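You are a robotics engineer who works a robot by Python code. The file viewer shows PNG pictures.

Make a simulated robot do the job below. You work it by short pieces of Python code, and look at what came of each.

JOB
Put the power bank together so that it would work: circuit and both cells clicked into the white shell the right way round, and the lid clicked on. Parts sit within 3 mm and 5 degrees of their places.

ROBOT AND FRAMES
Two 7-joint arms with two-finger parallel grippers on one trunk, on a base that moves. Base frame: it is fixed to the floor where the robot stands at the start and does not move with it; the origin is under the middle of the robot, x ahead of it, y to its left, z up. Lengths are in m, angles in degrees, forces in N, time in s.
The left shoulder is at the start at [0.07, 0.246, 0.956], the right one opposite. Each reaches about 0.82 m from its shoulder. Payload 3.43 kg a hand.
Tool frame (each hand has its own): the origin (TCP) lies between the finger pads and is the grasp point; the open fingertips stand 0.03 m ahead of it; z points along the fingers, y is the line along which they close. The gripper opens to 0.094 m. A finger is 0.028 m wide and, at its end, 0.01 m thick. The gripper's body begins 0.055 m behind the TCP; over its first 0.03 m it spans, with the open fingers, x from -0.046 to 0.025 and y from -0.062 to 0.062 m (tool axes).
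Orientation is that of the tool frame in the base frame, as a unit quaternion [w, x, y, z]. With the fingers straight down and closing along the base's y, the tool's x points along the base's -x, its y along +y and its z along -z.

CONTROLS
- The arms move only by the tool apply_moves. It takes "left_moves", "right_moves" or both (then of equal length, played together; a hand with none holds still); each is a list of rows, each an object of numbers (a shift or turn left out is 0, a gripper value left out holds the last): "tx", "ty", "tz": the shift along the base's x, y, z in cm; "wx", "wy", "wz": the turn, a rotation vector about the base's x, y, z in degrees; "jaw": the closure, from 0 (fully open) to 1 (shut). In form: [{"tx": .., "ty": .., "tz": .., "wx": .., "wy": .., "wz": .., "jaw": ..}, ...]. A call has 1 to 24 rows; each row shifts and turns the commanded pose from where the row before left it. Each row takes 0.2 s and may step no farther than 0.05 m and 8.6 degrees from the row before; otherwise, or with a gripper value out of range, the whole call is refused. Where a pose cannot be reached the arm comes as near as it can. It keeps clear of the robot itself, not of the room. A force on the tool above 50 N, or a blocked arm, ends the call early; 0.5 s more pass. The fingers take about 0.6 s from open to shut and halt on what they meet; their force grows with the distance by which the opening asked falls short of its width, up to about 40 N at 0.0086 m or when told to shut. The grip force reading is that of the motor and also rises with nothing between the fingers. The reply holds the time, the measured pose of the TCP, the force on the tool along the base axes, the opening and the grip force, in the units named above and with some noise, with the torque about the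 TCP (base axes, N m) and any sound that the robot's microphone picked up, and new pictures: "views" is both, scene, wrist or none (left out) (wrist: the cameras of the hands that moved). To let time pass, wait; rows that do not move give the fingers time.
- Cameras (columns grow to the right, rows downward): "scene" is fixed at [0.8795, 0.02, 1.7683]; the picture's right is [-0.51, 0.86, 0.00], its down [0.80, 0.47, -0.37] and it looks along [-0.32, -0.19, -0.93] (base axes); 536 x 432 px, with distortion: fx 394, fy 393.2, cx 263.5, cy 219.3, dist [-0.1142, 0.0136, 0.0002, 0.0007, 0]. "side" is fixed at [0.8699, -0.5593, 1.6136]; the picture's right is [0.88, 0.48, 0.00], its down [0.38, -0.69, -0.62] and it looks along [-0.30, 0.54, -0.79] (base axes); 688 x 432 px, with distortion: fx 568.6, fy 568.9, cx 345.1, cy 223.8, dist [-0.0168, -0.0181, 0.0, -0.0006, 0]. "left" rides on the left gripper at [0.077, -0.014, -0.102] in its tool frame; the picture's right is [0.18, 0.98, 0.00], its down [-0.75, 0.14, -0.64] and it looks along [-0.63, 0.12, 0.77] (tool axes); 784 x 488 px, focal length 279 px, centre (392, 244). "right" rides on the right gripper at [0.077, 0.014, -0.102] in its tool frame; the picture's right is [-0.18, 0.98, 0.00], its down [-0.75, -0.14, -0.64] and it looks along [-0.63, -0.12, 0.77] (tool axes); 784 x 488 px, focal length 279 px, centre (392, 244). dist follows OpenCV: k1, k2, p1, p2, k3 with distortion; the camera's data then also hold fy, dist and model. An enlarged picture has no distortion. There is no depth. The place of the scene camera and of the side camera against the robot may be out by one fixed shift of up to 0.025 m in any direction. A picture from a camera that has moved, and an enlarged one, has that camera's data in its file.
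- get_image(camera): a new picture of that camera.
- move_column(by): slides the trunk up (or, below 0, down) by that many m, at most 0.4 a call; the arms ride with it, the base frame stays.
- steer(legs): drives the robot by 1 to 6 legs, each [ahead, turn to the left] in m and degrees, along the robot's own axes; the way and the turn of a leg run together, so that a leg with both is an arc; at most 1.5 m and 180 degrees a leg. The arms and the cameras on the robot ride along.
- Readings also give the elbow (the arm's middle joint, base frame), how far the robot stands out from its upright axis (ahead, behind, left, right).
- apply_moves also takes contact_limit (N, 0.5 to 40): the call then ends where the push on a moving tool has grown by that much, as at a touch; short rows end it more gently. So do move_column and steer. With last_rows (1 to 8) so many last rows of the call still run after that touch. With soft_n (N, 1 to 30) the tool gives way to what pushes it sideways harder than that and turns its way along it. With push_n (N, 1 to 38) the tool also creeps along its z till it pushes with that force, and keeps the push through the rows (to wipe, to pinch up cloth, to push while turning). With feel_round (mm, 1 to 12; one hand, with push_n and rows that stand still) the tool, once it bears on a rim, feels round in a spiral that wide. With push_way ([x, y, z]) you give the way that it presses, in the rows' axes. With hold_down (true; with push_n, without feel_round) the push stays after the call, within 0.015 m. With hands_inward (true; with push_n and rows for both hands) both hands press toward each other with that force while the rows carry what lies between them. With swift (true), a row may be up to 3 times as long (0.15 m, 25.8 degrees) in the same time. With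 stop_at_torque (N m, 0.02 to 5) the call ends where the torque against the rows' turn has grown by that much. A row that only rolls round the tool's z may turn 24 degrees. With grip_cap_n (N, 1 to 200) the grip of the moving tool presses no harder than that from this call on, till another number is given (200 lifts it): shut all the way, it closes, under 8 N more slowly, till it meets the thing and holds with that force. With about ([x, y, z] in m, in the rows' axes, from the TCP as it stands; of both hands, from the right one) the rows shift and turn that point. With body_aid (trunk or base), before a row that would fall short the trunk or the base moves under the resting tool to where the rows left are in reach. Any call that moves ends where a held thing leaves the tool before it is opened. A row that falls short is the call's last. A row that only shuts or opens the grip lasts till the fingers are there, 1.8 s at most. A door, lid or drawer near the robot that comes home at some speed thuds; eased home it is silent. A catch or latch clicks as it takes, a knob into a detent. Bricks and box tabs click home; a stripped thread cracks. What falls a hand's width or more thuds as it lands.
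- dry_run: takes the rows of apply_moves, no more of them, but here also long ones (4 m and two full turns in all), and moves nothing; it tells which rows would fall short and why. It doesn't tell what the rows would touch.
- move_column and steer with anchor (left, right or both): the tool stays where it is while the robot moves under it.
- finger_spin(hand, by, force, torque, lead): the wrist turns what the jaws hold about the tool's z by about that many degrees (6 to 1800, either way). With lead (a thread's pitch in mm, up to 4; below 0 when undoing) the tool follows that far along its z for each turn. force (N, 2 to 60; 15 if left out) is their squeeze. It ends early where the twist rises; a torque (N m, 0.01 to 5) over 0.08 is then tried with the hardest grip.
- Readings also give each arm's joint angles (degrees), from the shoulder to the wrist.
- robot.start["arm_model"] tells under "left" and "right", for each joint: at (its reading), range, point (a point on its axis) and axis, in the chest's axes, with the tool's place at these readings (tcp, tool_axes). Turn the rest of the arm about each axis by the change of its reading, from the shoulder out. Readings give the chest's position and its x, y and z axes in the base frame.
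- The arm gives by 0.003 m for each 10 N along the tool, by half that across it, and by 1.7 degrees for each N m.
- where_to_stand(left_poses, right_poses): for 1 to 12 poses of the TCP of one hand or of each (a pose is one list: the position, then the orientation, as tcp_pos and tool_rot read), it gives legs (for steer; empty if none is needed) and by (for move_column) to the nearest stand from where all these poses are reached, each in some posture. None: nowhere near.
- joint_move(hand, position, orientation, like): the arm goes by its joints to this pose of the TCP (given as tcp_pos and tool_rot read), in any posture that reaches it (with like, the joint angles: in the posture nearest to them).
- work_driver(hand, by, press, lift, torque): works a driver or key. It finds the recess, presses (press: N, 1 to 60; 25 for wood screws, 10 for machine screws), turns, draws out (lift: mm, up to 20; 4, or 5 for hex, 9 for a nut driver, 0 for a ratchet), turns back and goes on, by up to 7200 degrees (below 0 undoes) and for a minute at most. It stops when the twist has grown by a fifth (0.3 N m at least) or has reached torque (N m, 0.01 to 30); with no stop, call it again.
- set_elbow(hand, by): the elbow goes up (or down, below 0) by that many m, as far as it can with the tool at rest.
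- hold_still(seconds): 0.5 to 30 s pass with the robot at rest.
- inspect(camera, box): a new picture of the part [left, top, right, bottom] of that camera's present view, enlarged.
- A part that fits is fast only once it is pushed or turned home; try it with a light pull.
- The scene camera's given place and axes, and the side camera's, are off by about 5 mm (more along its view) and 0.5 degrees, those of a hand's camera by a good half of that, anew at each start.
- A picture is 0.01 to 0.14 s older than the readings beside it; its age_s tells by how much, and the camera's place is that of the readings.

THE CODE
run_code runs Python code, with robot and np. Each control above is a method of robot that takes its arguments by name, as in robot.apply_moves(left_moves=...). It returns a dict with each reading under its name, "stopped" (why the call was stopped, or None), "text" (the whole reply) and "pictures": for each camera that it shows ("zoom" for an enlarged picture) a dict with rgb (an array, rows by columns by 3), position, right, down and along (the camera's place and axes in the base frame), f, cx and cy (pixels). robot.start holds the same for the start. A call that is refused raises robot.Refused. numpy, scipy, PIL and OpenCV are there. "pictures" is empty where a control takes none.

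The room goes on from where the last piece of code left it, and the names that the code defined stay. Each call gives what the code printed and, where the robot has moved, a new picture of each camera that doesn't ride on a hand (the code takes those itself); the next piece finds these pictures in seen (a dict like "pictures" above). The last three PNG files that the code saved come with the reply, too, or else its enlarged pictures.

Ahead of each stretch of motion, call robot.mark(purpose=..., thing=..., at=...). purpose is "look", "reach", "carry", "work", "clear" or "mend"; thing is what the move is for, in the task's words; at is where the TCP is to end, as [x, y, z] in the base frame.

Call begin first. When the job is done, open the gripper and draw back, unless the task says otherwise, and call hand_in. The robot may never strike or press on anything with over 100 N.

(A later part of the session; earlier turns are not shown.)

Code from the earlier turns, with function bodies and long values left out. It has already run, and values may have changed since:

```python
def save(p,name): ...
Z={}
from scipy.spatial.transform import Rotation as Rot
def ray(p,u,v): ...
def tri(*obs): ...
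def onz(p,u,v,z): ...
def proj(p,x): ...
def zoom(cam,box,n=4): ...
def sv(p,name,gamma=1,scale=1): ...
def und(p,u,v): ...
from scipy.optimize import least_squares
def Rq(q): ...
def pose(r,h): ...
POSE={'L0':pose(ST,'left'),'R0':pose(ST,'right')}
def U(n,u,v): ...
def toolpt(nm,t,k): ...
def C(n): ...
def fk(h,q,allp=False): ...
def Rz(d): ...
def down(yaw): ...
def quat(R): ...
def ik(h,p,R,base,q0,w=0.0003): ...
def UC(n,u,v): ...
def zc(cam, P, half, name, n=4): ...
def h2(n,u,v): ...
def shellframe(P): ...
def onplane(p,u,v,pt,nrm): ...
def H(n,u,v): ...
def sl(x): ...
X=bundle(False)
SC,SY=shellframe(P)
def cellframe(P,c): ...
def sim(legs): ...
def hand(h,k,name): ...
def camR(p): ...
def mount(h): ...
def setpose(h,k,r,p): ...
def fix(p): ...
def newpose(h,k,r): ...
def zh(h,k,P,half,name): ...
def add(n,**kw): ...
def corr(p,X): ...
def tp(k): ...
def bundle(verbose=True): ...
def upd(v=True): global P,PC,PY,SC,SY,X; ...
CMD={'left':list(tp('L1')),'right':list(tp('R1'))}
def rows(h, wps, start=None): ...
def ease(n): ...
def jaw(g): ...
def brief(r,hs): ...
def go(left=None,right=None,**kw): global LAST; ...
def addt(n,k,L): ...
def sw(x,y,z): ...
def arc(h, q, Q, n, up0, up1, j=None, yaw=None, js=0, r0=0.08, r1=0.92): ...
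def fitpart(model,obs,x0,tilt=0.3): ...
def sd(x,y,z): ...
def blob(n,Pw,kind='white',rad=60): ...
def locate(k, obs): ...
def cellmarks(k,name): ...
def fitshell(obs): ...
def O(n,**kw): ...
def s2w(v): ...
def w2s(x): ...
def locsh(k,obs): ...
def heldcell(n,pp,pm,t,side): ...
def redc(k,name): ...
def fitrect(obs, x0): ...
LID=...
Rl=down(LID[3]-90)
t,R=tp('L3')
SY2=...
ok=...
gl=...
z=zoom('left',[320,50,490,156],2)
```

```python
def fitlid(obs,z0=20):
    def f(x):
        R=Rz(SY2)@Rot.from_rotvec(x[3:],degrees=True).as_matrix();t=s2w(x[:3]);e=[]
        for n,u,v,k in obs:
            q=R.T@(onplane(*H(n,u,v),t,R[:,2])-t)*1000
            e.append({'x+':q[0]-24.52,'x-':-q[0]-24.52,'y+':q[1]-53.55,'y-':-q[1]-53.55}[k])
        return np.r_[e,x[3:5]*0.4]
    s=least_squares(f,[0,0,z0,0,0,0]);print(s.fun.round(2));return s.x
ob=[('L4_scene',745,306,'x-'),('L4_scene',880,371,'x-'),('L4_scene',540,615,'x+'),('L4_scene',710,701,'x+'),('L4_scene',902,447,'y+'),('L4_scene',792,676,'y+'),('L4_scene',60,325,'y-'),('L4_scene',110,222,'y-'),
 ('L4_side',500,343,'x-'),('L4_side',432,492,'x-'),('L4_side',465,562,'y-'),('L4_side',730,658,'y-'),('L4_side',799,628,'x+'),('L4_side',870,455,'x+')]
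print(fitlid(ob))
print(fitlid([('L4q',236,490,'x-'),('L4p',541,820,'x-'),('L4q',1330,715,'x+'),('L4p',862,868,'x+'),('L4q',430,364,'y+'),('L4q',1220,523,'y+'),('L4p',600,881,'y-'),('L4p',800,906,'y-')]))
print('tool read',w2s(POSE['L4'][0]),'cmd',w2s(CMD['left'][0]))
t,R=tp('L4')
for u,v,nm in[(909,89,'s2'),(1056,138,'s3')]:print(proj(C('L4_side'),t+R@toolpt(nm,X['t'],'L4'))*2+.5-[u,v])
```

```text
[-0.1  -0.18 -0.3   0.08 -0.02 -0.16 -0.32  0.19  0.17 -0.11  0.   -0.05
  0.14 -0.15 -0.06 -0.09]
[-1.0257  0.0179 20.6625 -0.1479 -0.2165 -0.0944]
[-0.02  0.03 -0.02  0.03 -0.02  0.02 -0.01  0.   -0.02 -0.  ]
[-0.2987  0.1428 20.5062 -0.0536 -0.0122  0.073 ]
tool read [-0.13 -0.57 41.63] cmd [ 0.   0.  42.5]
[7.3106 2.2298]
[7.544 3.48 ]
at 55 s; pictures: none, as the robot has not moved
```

```python
p0,R0=CMD['left']
r=go(left=[(p0+sd(1.0,0,-2),R0,1,None),(p0+sd(1.0,0,-8.5),R0,3,None)],contact_limit=5)
newpose('left','L5',r);print(w2s(POSE['L5'][0]))
sv(zc('scene',sw(0,10,10),32,'L5_scene'),'k.png',0.7,2)
sv(zc('side',sw(0,-15,8),60,'L5_side'),'m.png',0.8,2)
```

```text
left off cmd mm [ 1.5 -0.4 -1.8] [-0.33  0.15  0.14]
stopped None
time: 55.9
left_tcp_pos: [0.7405, -0.1052, 0.9248]
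left_tool_rot: [0.001, 0.674, 0.738, -0.003]
left_force: [0.0, 0.4, 0.4]
left_wrist_torque: [-0.01, -0.01, 0.05]
left_finger_gap: 0.0481
left_grip_force: 35.2
left_joint angles: [147.7, 4.3, 42.4, 86.3, 0.3, -86.4, -12.5]
left_elbow: [0.5085, 0.1289, 1.1906]
left joints allow a turn about the tool's z of: [230.0, -120.0]
robot x, y, heading: [0.2487, -0.1104, -3.1]
chest position: [0.2515, -0.1075, 0.9552]
[ 1.9  -0.52 32.81]
at 56 s; pictures: scene, side, k.png, m.png
```

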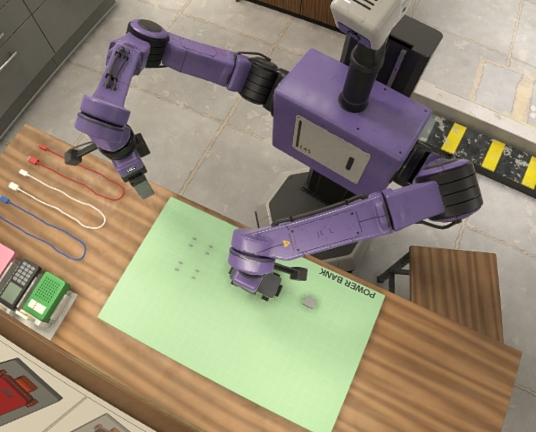

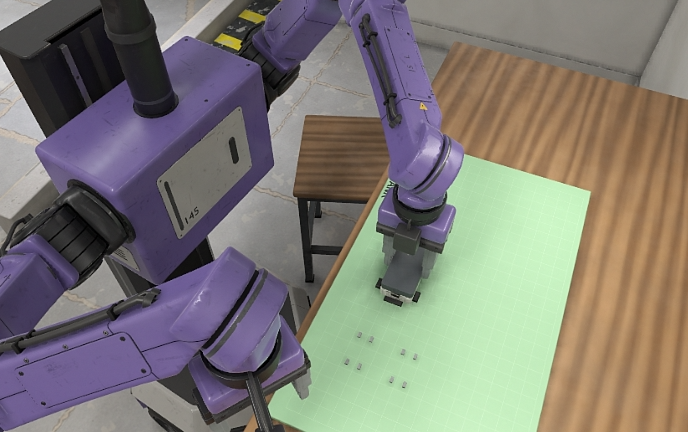

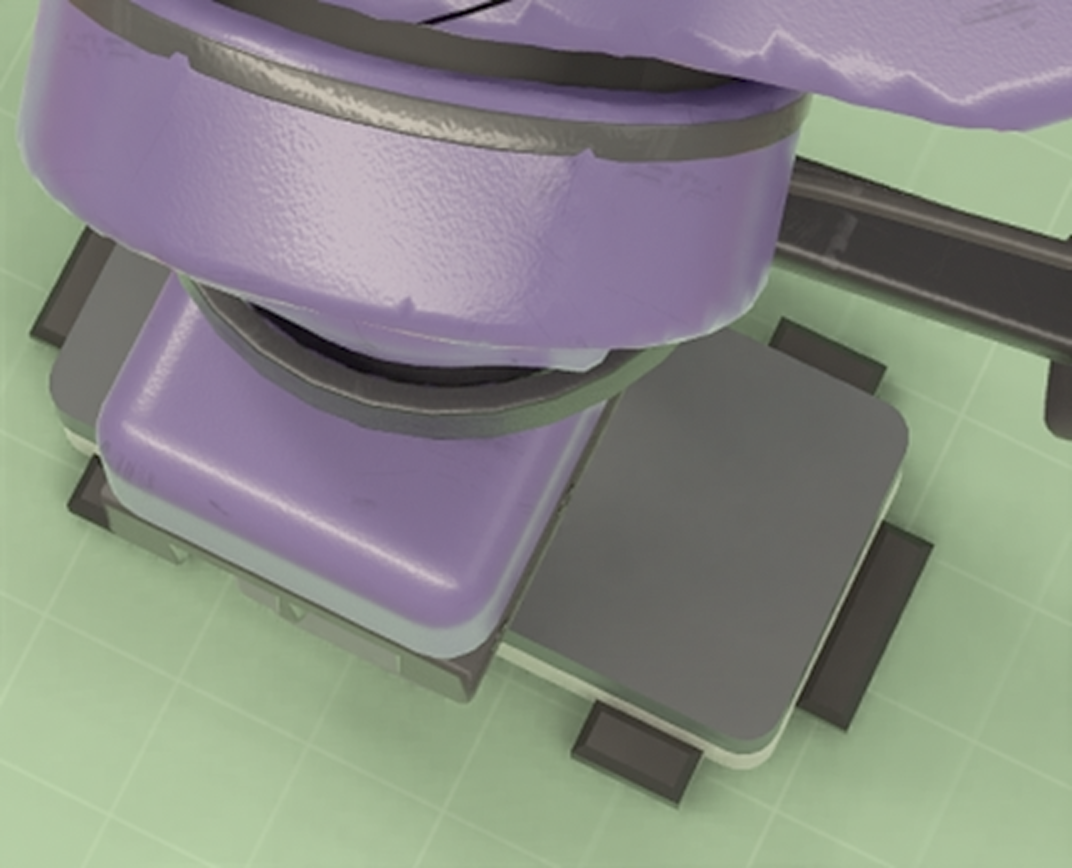

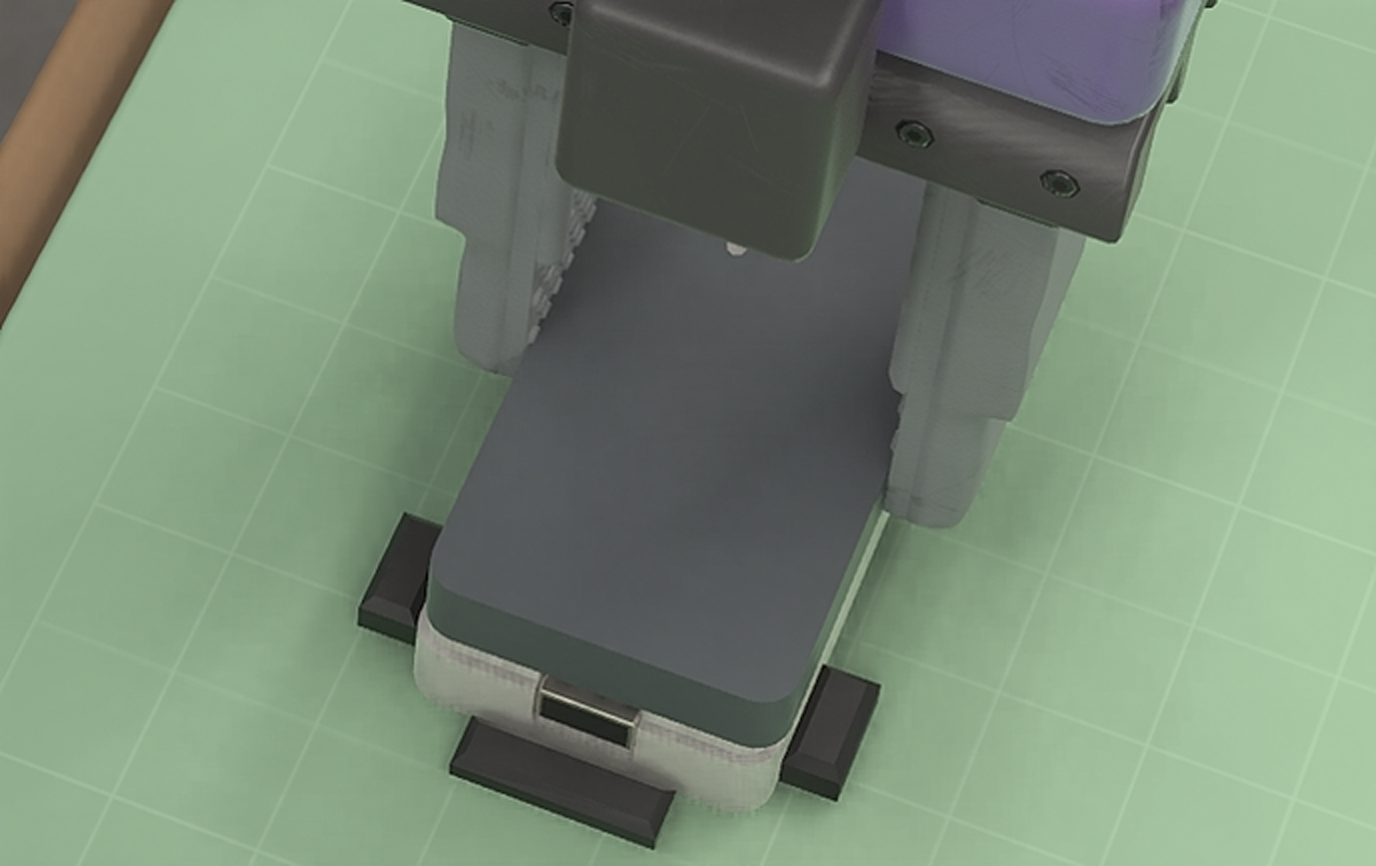

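```python
def snapedge(n,u,v,k,w=4):
    # refine a picked edge point along the edge's normal
    c,a,b=H(n,u,v);x=onz(c,a,b,SC[2]+0.012);d=Rz(SY2)[:,1 if k[0]=='x' else 0]
    tg=proj(c,x+d*0.001)-[a,b];tg/=np.linalg.norm(tg);nr=np.array([-tg[1],tg[0]])
    s=np.arange(-w,w+.01,.1);tt=np.arange(-6,6.1,1)
    from scipy.ndimage import map_coordinates,gaussian_filter1d
    pts=np.array([a,b])+s[:,None,None]*nr+tt[None,:,None]*tg
    pr=np.array([map_coordinates(Z[n]['rgb'][...,i],[pts[...,1],pts[...,0]],order=1).mean(1) for i in range(3)])
    g=np.linalg.norm(gaussian_filter1d(pr,5,axis=1,order=1),axis=0);q=np.array([a,b])+s[g.argmax()]*nr
    return (n,q[0]*2+.5,q[1]*2+.5,k)
ob5=[('L5_scene',750,339,'x-'),('L5_scene',835,379,'x-'),('L5_scene',540,643,'x+'),('L5_scene',710,728,'x+'),('L5_scene',890,488,'y+'),('L5_scene',790,696,'y+'),('L5_scene',72,335,'y-'),('L5_scene',106,265,'y-'),
 ('L5_side',505,394,'x-'),('L5_side',452,508,'x-'),('L5_side',475,601,'y-'),('L5_side',730,694,'y-'),('L5_side',808,664,'x+'),('L5_side',876,500,'x+')]
print(fitlid(ob5,12));print(fitlid([snapedge(*o,w=2) for o in ob5],12));print(fitlid([snapedge(*o,w=2) for o in ob],20))
```

```text
[-0.14 -0.08 -0.23  0.03 -0.08 -0.23 -0.29  0.04  0.12  0.06  0.01 -0.06
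  0.15  0.01  0.01 -0.04]
[ 0.7159  0.5275 11.9236  0.0206 -0.095  -0.1056]
[ 0.04  0.04 -0.02  0.1   0.15  0.12  0.03  0.19  0.09  0.07  0.09 -0.02
  0.13  0.01 -0.04  0.02]
[ 0.711   0.5245 12.0736 -0.1072  0.0491 -0.0525]
[-0.05  0.04 -0.04  0.1  -0.09  0.22 -0.03  0.14  0.04  0.05  0.04 -0.02
 -0.02  0.04 -0.07  0.02]
[-0.9134 -0.0851 20.7901 -0.1805  0.0387  0.0016]
at 56 s; pictures: none, as the robot has not moved
```

```python
p0,R0=CMD['left']
r=go(left=[(p0+sd(-0.6,-0.45,-0.2),R0,2,None),(p0+sd(-0.6,-0.45,-3.5),R0,3,None)],contact_limit=6)
newpose('left','L6',r);print(w2s(POSE['L6'][0]))
def autolid(tag,x0):
    zc('scene',sw(0,10,10),32,tag+'_scene');zc('side',sw(0,-15,8),60,tag+'_side')
    pts={'_scene':[(-24.5,32,'x-'),(-24.5,44,'x-'),(24.5,25,'x+'),(24.5,45,'x+'),(-15,53.5,'y+'),(15,53.5,'y+'),(15,-53.5,'y-'),(6,-53.5,'y-')],
         '_side':[(-24.5,-25,'x-'),(-24.5,-40,'x-'),(-16,-53.5,'y-'),(16,-53.5,'y-'),(24.5,-45,'x+'),(24.5,-25,'x+')]}
    x=np.array(x0,float)
    for w in(3,2):
        R=Rz(SY2)@Rot.from_rotvec(x[3:],degrees=True).as_matrix();t=s2w(x[:3])
        x=fitlid([snapedge(tag+s,*(proj(C(tag+s),t+R@[a/1000,b/1000,0])*2+.5),k,w=w) for s in pts for a,b,k in pts[s]],x[2])
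    sv(Z[tag+'_scene'],'k.png',0.7,2);sv(Z[tag+'_side'],'m.png',0.8,2);return x
print(autolid('L6',[0,0,w2s(POSE['L6'][0])[2]-20.8,0,0,0]))
```

```text
left off cmd mm [-0.2 -1.  -1.1] [-0.17  0.15  0.14]
stopped None
time: 57.2
left_tcp_pos: [0.7382, -0.1063, 0.922]
left_tool_rot: [0.0, 0.674, 0.738, -0.002]
left_force: [0.8, 0.7, 1.8]
left_wrist_torque: [0.1, 0.01, -0.01]
left_finger_gap: 0.0481
left_grip_force: 35.7
left_joint angles: [147.6, 4.1, 42.3, 86.5, 0.1, -86.0, -12.5]
left_elbow: [0.5081, 0.1273, 1.1892]
left joints allow a turn about the tool's z of: [230.0, -120.0]
robot x, y, heading: [0.2487, -0.1104, -3.1]
chest position: [0.2514, -0.1074, 0.9553]
[ 0.07 -0.74 30.27]
[ 0.04  0.07  0.04  0.03  0.38  0.33  0.3   0.28  0.05  0.02  0.11  0.02
  0.13 -0.01 -0.08 -0.01]
[ 0.01 -0.    0.05  0.07 -0.15  0.39  0.1   0.09  0.09  0.05  0.06 -0.02
  0.06 -0.04 -0.1   0.02]
[ 0.1022 -0.0331  9.4819 -0.2485  0.0552 -0.0117]
at 57 s; pictures: scene, side, k.png, m.png
```

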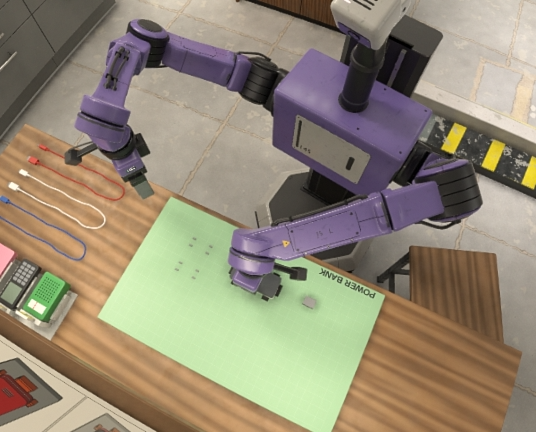

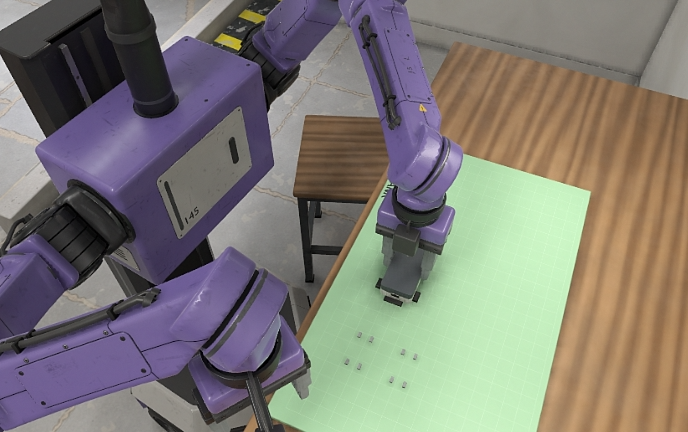

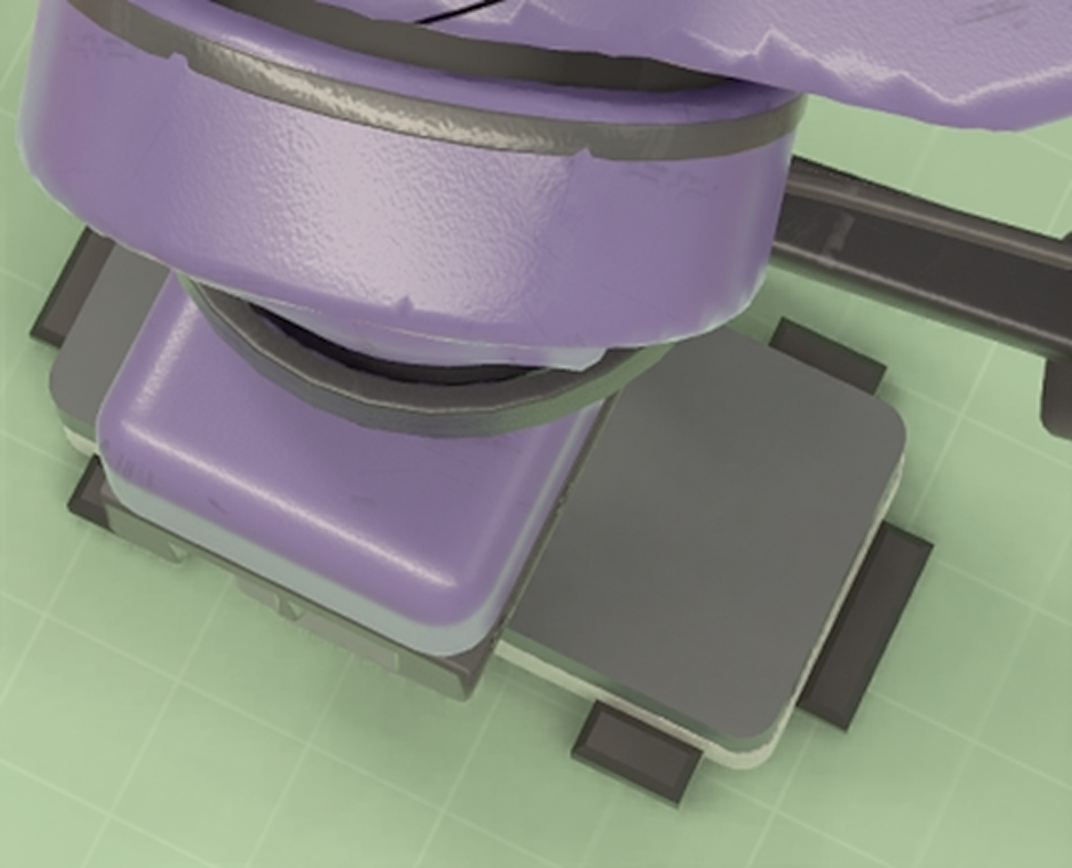

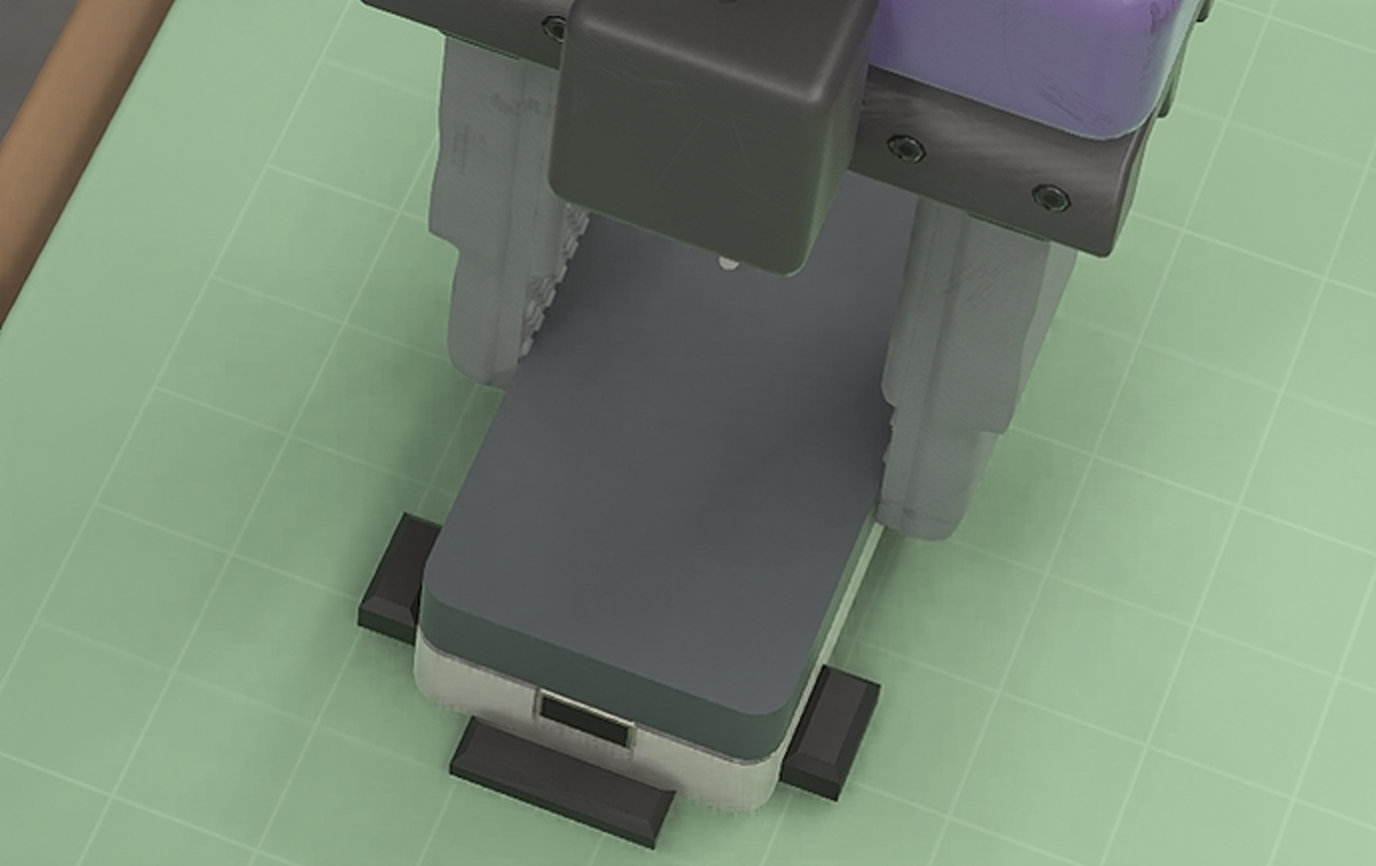

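```python
p0,R0=CMD['left'];q=p0+sd(0,0,-10)
robot.mark(purpose='work',thing='lid',at=list(s2w([0,0,28.5])))
r=go(left=[(q,R0,6,None),(q,R0,2,None)],contact_limit=32)
newpose('left','L7',r);print(w2s(POSE['L7'][0]))
print(autolid('L7',[0,0,8,0,0,0]))
```

```text
left off cmd mm [-0.4 -1.1  9.3] [-0.01  0.32  0.05]
stopped None
time: 58.9
left_tcp_pos: [0.738, -0.1064, 0.9224]
left_tool_rot: [-0.002, 0.675, 0.738, -0.002]
left_force: [2.1, 0.1, 20.0]
left_mean force: [2.2, 0.79, 20.26]
left_wrist_torque: [0.3, 0.25, -0.03]
left_finger_gap: 0.0481
left_grip_force: 35.2
left_joint angles: [147.4, 4.0, 42.2, 86.4, 0.0, -85.8, -12.7]
left_elbow: [0.509, 0.1253, 1.1871]
left joints allow a turn about the tool's z of: [230.0, -120.0]
robot x, y, heading: [0.2488, -0.1104, -3.1]
chest position: [0.25, -0.1074, 0.9555]
heard: snap
[-0.35 -0.91 29.31]
[ 0.06  0.05  0.    0.08  0.22  0.27  0.21  0.19  0.05  0.02  0.1  -0.
  0.08  0.01 -0.06 -0.01]
[ 0.06  0.05  0.    0.08  0.22  0.26  0.19  0.19  0.03  0.03  0.09  0.
  0.08  0.01 -0.06 -0.  ]
[-0.1921  0.2186  7.9124 -0.1521 -0.0004 -0.0379]
at 59 s; pictures: scene, side, k.png, m.png
```

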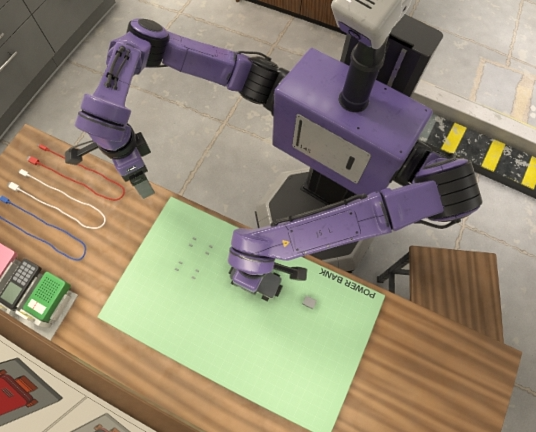

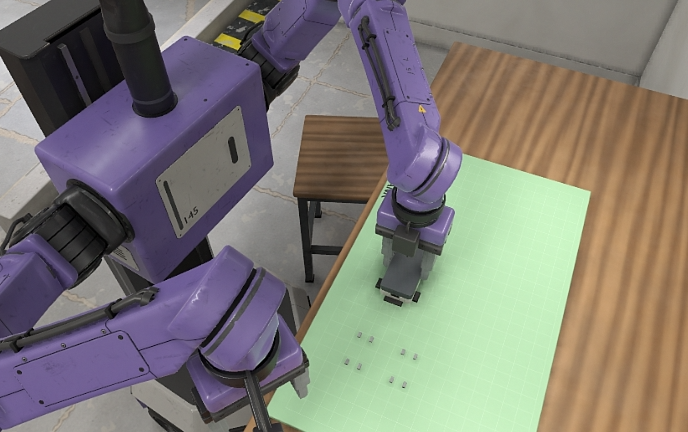

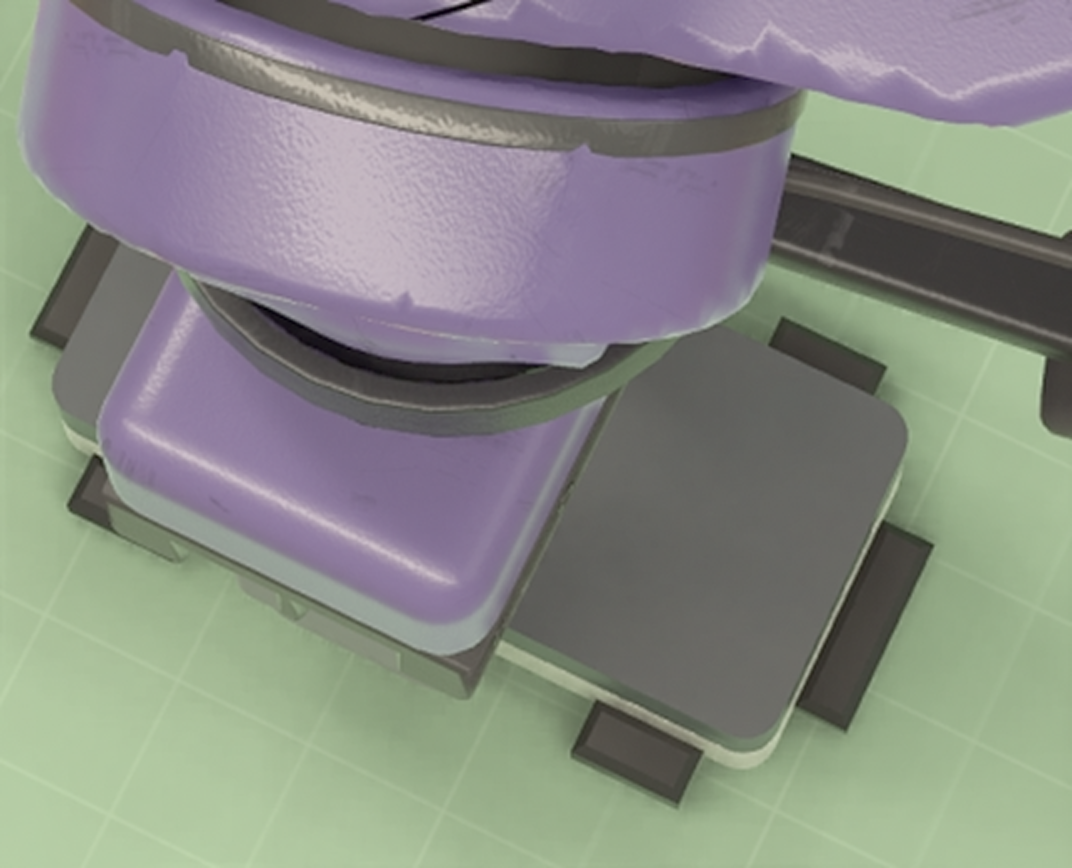

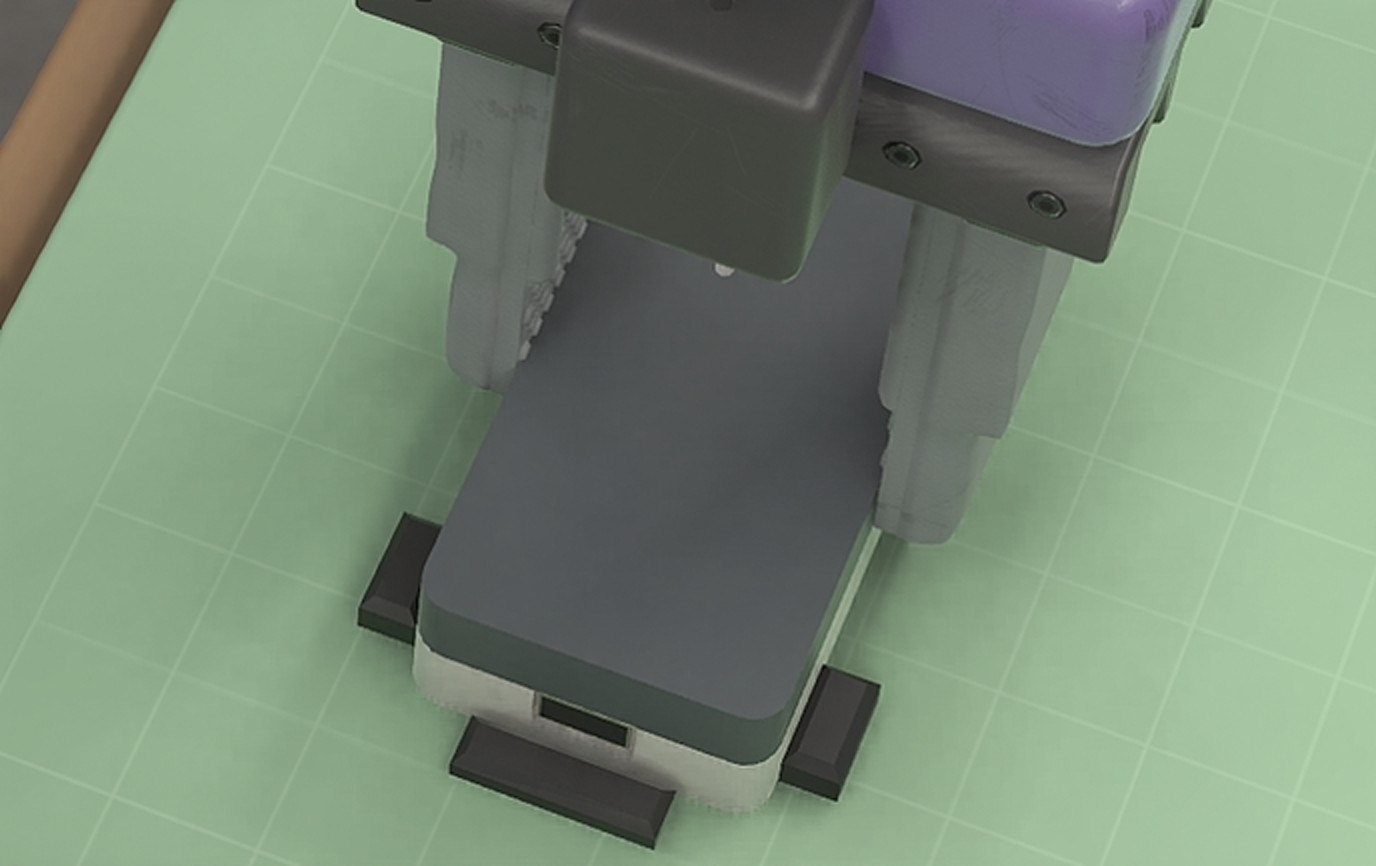

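```python
p0,R0=CMD['left']
robot.mark(purpose='work',thing='lid',at=list(p0+sd(0,0,12)))
r=go(left=[(p0+sd(0,0,8.5),R0,2,None),(p0+sd(0,0,12),R0,2,None)])
newpose('left','L8',r);print(w2s(POSE['L8'][0]))
sv(zc('side',sw(0,-15,8),60,'L8_side'),'m.png',0.8,2)
```

```text
left off cmd mm [-0.1 -1.7 -0.4] [-0.26  0.39  0.05]
stopped None
time: 60.3
left_tcp_pos: [0.7383, -0.107, 0.9247]
left_tool_rot: [-0.001, 0.675, 0.738, -0.004]
left_force: [-0.4, 0.2, -2.3]
left_wrist_torque: [-0.07, 0.02, -0.02]
left_finger_gap: 0.0481
left_grip_force: 34.9
left_joint angles: [147.8, 4.2, 42.3, 86.6, 0.3, -86.0, -12.7]
left_elbow: [0.5069, 0.1265, 1.1903]
left joints allow a turn about the tool's z of: [230.0, -120.0]
robot x, y, heading: [0.2487, -0.1104, -3.1]
chest position: [0.2511, -0.1064, 0.9561]
[-0.15 -0.94 31.65]
at 60 s; pictures: scene, side, m.png
```

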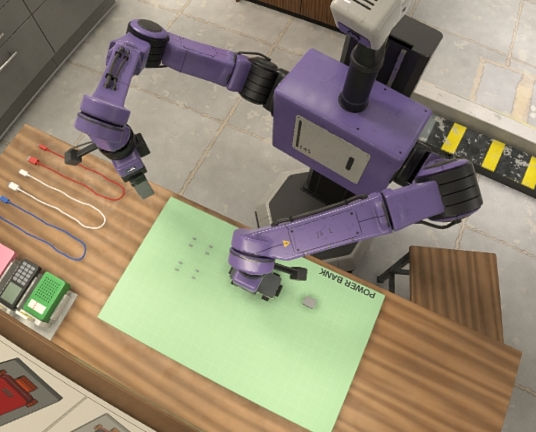

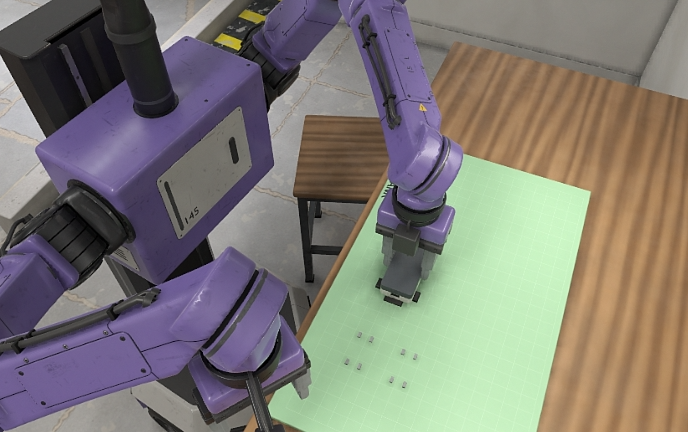

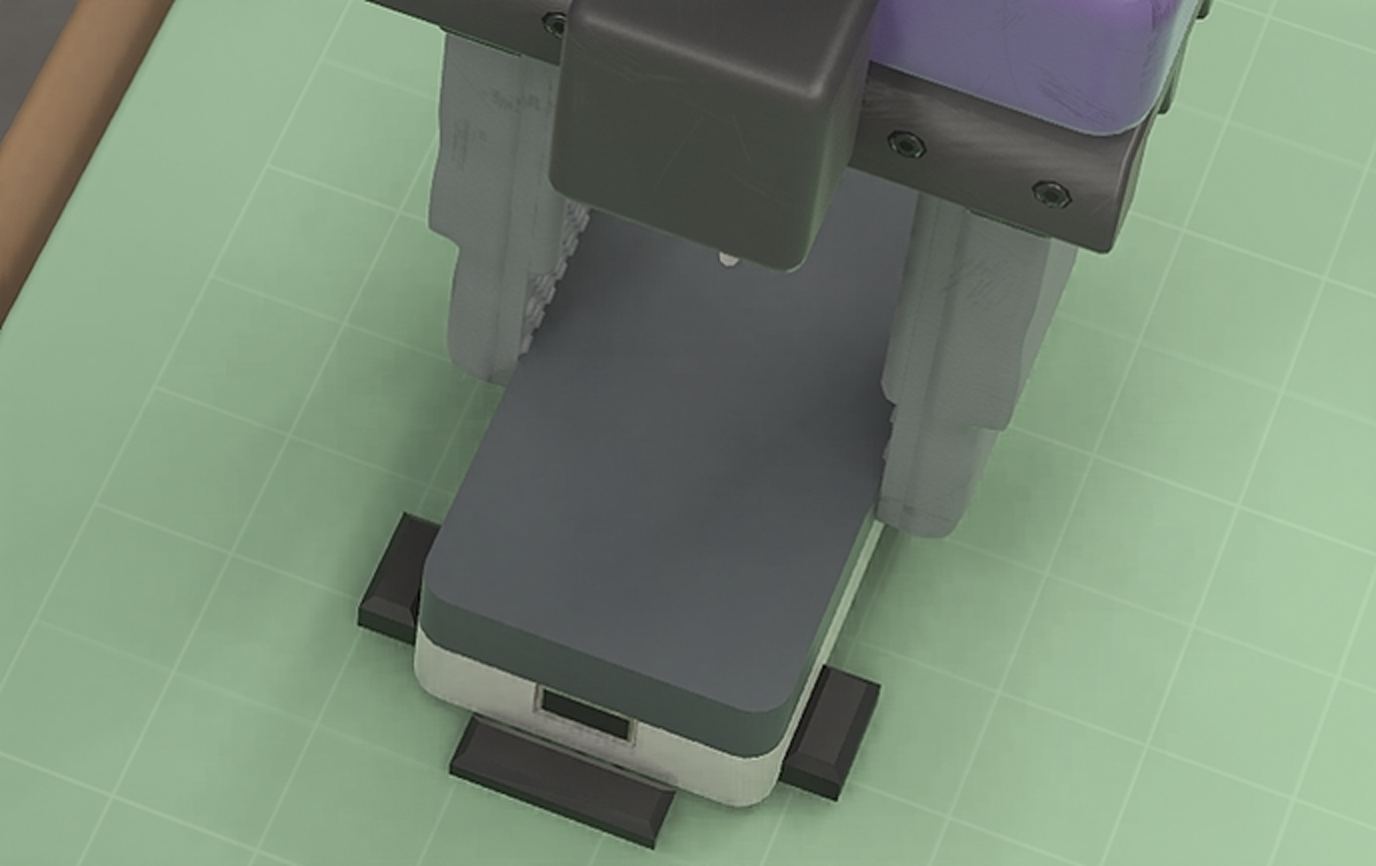

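```python
p0,R0=CMD['left'];end=[0.70,0.08,1.05]
robot.mark(purpose='clear',thing='lid',at=end)
r=go(left=[(p0+sd(0,0,-2.8),R0,2,None),(p0+sd(0,0,-2.8),R0,1,jaw(0.07))])
if r['left_finger_gap']>0.06:
    r=go(left=arc('left',end,R0,9,0.10,0.0,j=0.0))
    print(autolid('F',[0,0,8,0,0,0]))
    sv(zc('side',sw(0,0,0),66,'fin'),'m.png',0.8,2)
```

```text
left off cmd mm [-0.2 -1.2 -0.9] [-0.34  0.31 -0.11]
stopped None
time: 61.2
left_tcp_pos: [0.7382, -0.1065, 0.9214]
left_tool_rot: [0.0, 0.676, 0.737, -0.004]
left_force: [-0.1, -0.7, 0.0]
left_wrist_torque: [0.0, 0.01, -0.01]
left_finger_gap: 0.07
left_grip_force: 0.0
left_joint angles: [147.6, 4.1, 42.2, 86.7, 0.0, -85.6, -12.8]
left_elbow: [0.5071, 0.1287, 1.1881]
left joints allow a turn about the tool's z of: [230.0, -120.0]
robot x, y, heading: [0.2487, -0.1104, -3.1]
chest position: [0.2511, -0.1064, 0.9562]
left off cmd mm [ 0.4 -1.3  0.6] [-0.42  0.22  0.05]
stopped None
time: 63.5
left_tcp_pos: [0.7004, 0.0787, 1.0506]
left_tool_rot: [0.001, 0.675, 0.738, -0.004]
left_force: [-0.3, 0.2, 0.0]
left_wrist_torque: [0.0, 0.02, -0.02]
left_finger_gap: 0.0938
left_grip_force: 0.0
left_joint angles: [157.3, 39.5, 51.0, 95.1, -0.1, -122.1, 1.7]
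left_elbow: [0.4507, 0.2966, 1.1696]
left joints allow a turn about the tool's z of: [220.0, -180.0]
robot x, y, heading: [0.2487, -0.1104, -3.1]
chest position: [0.2511, -0.1064, 0.956]
[ 0.1   0.1   0.07  0.04  0.53  0.59  0.46  0.45  0.05  0.01  0.12  0.09
  0.11  0.04 -0.12  0.02]
[ 0.05  0.04  0.06  0.04  0.11  0.17  0.11  0.11  0.06  0.02  0.06 -0.
  0.06  0.01 -0.04  0.02]
[-0.0285 -0.2633  7.7433 -0.0885  0.0545 -0.0997]
at 63 s; pictures: scene, side, k.png, m.png
```

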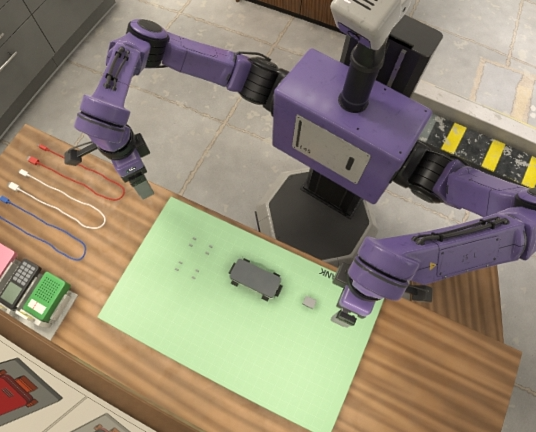

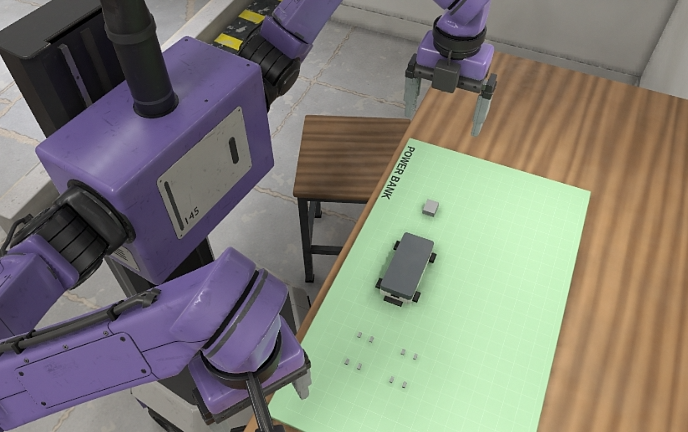

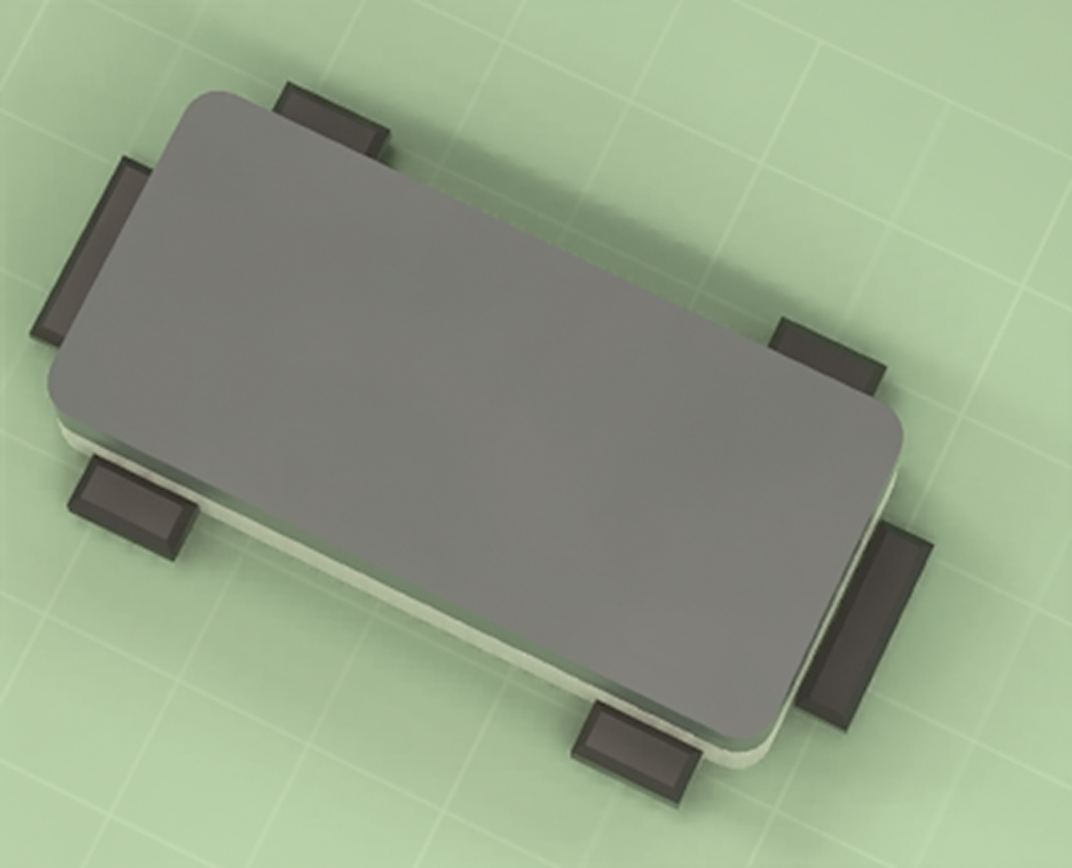

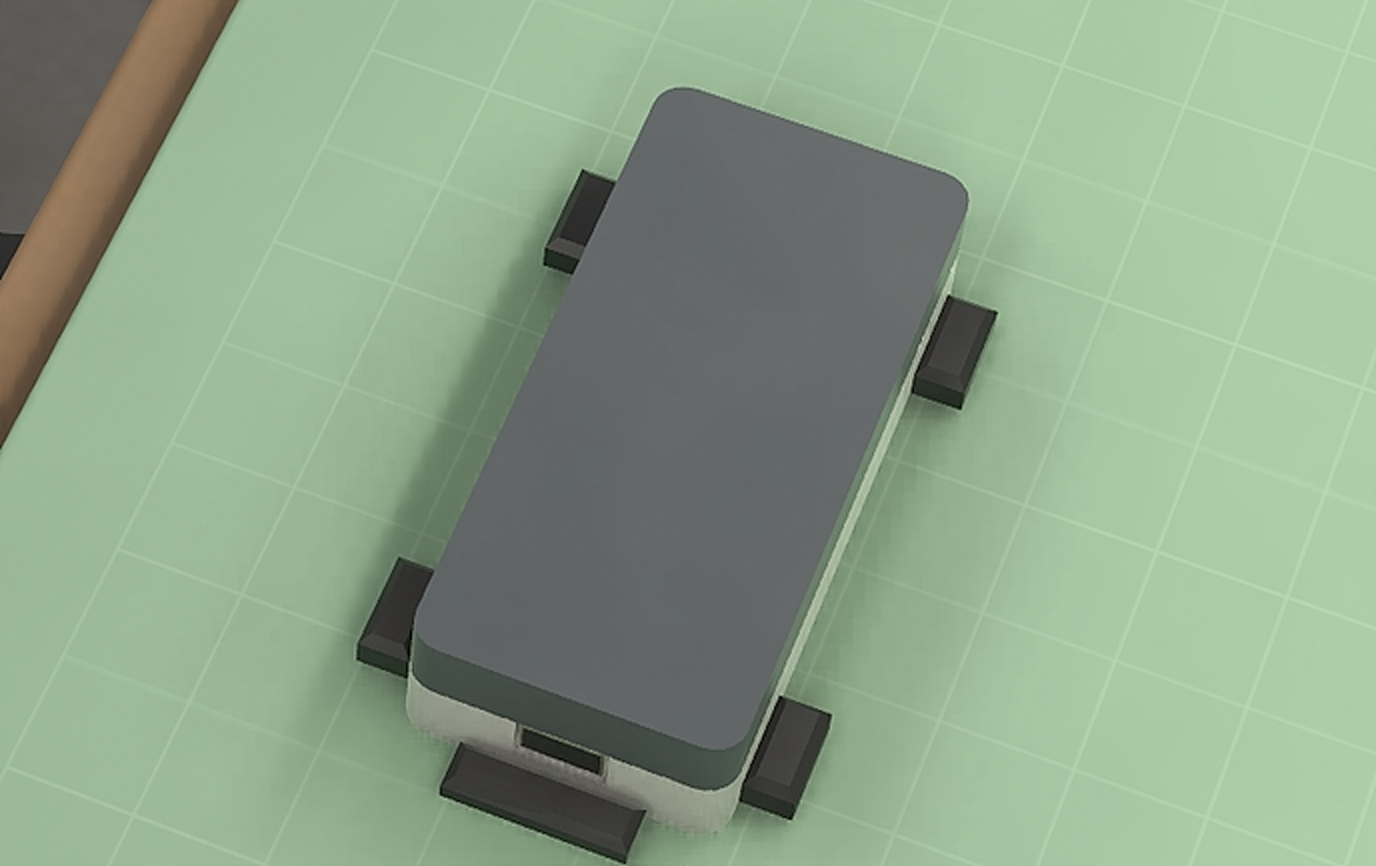

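Request:
hand_in()

```text
Handed in.
```

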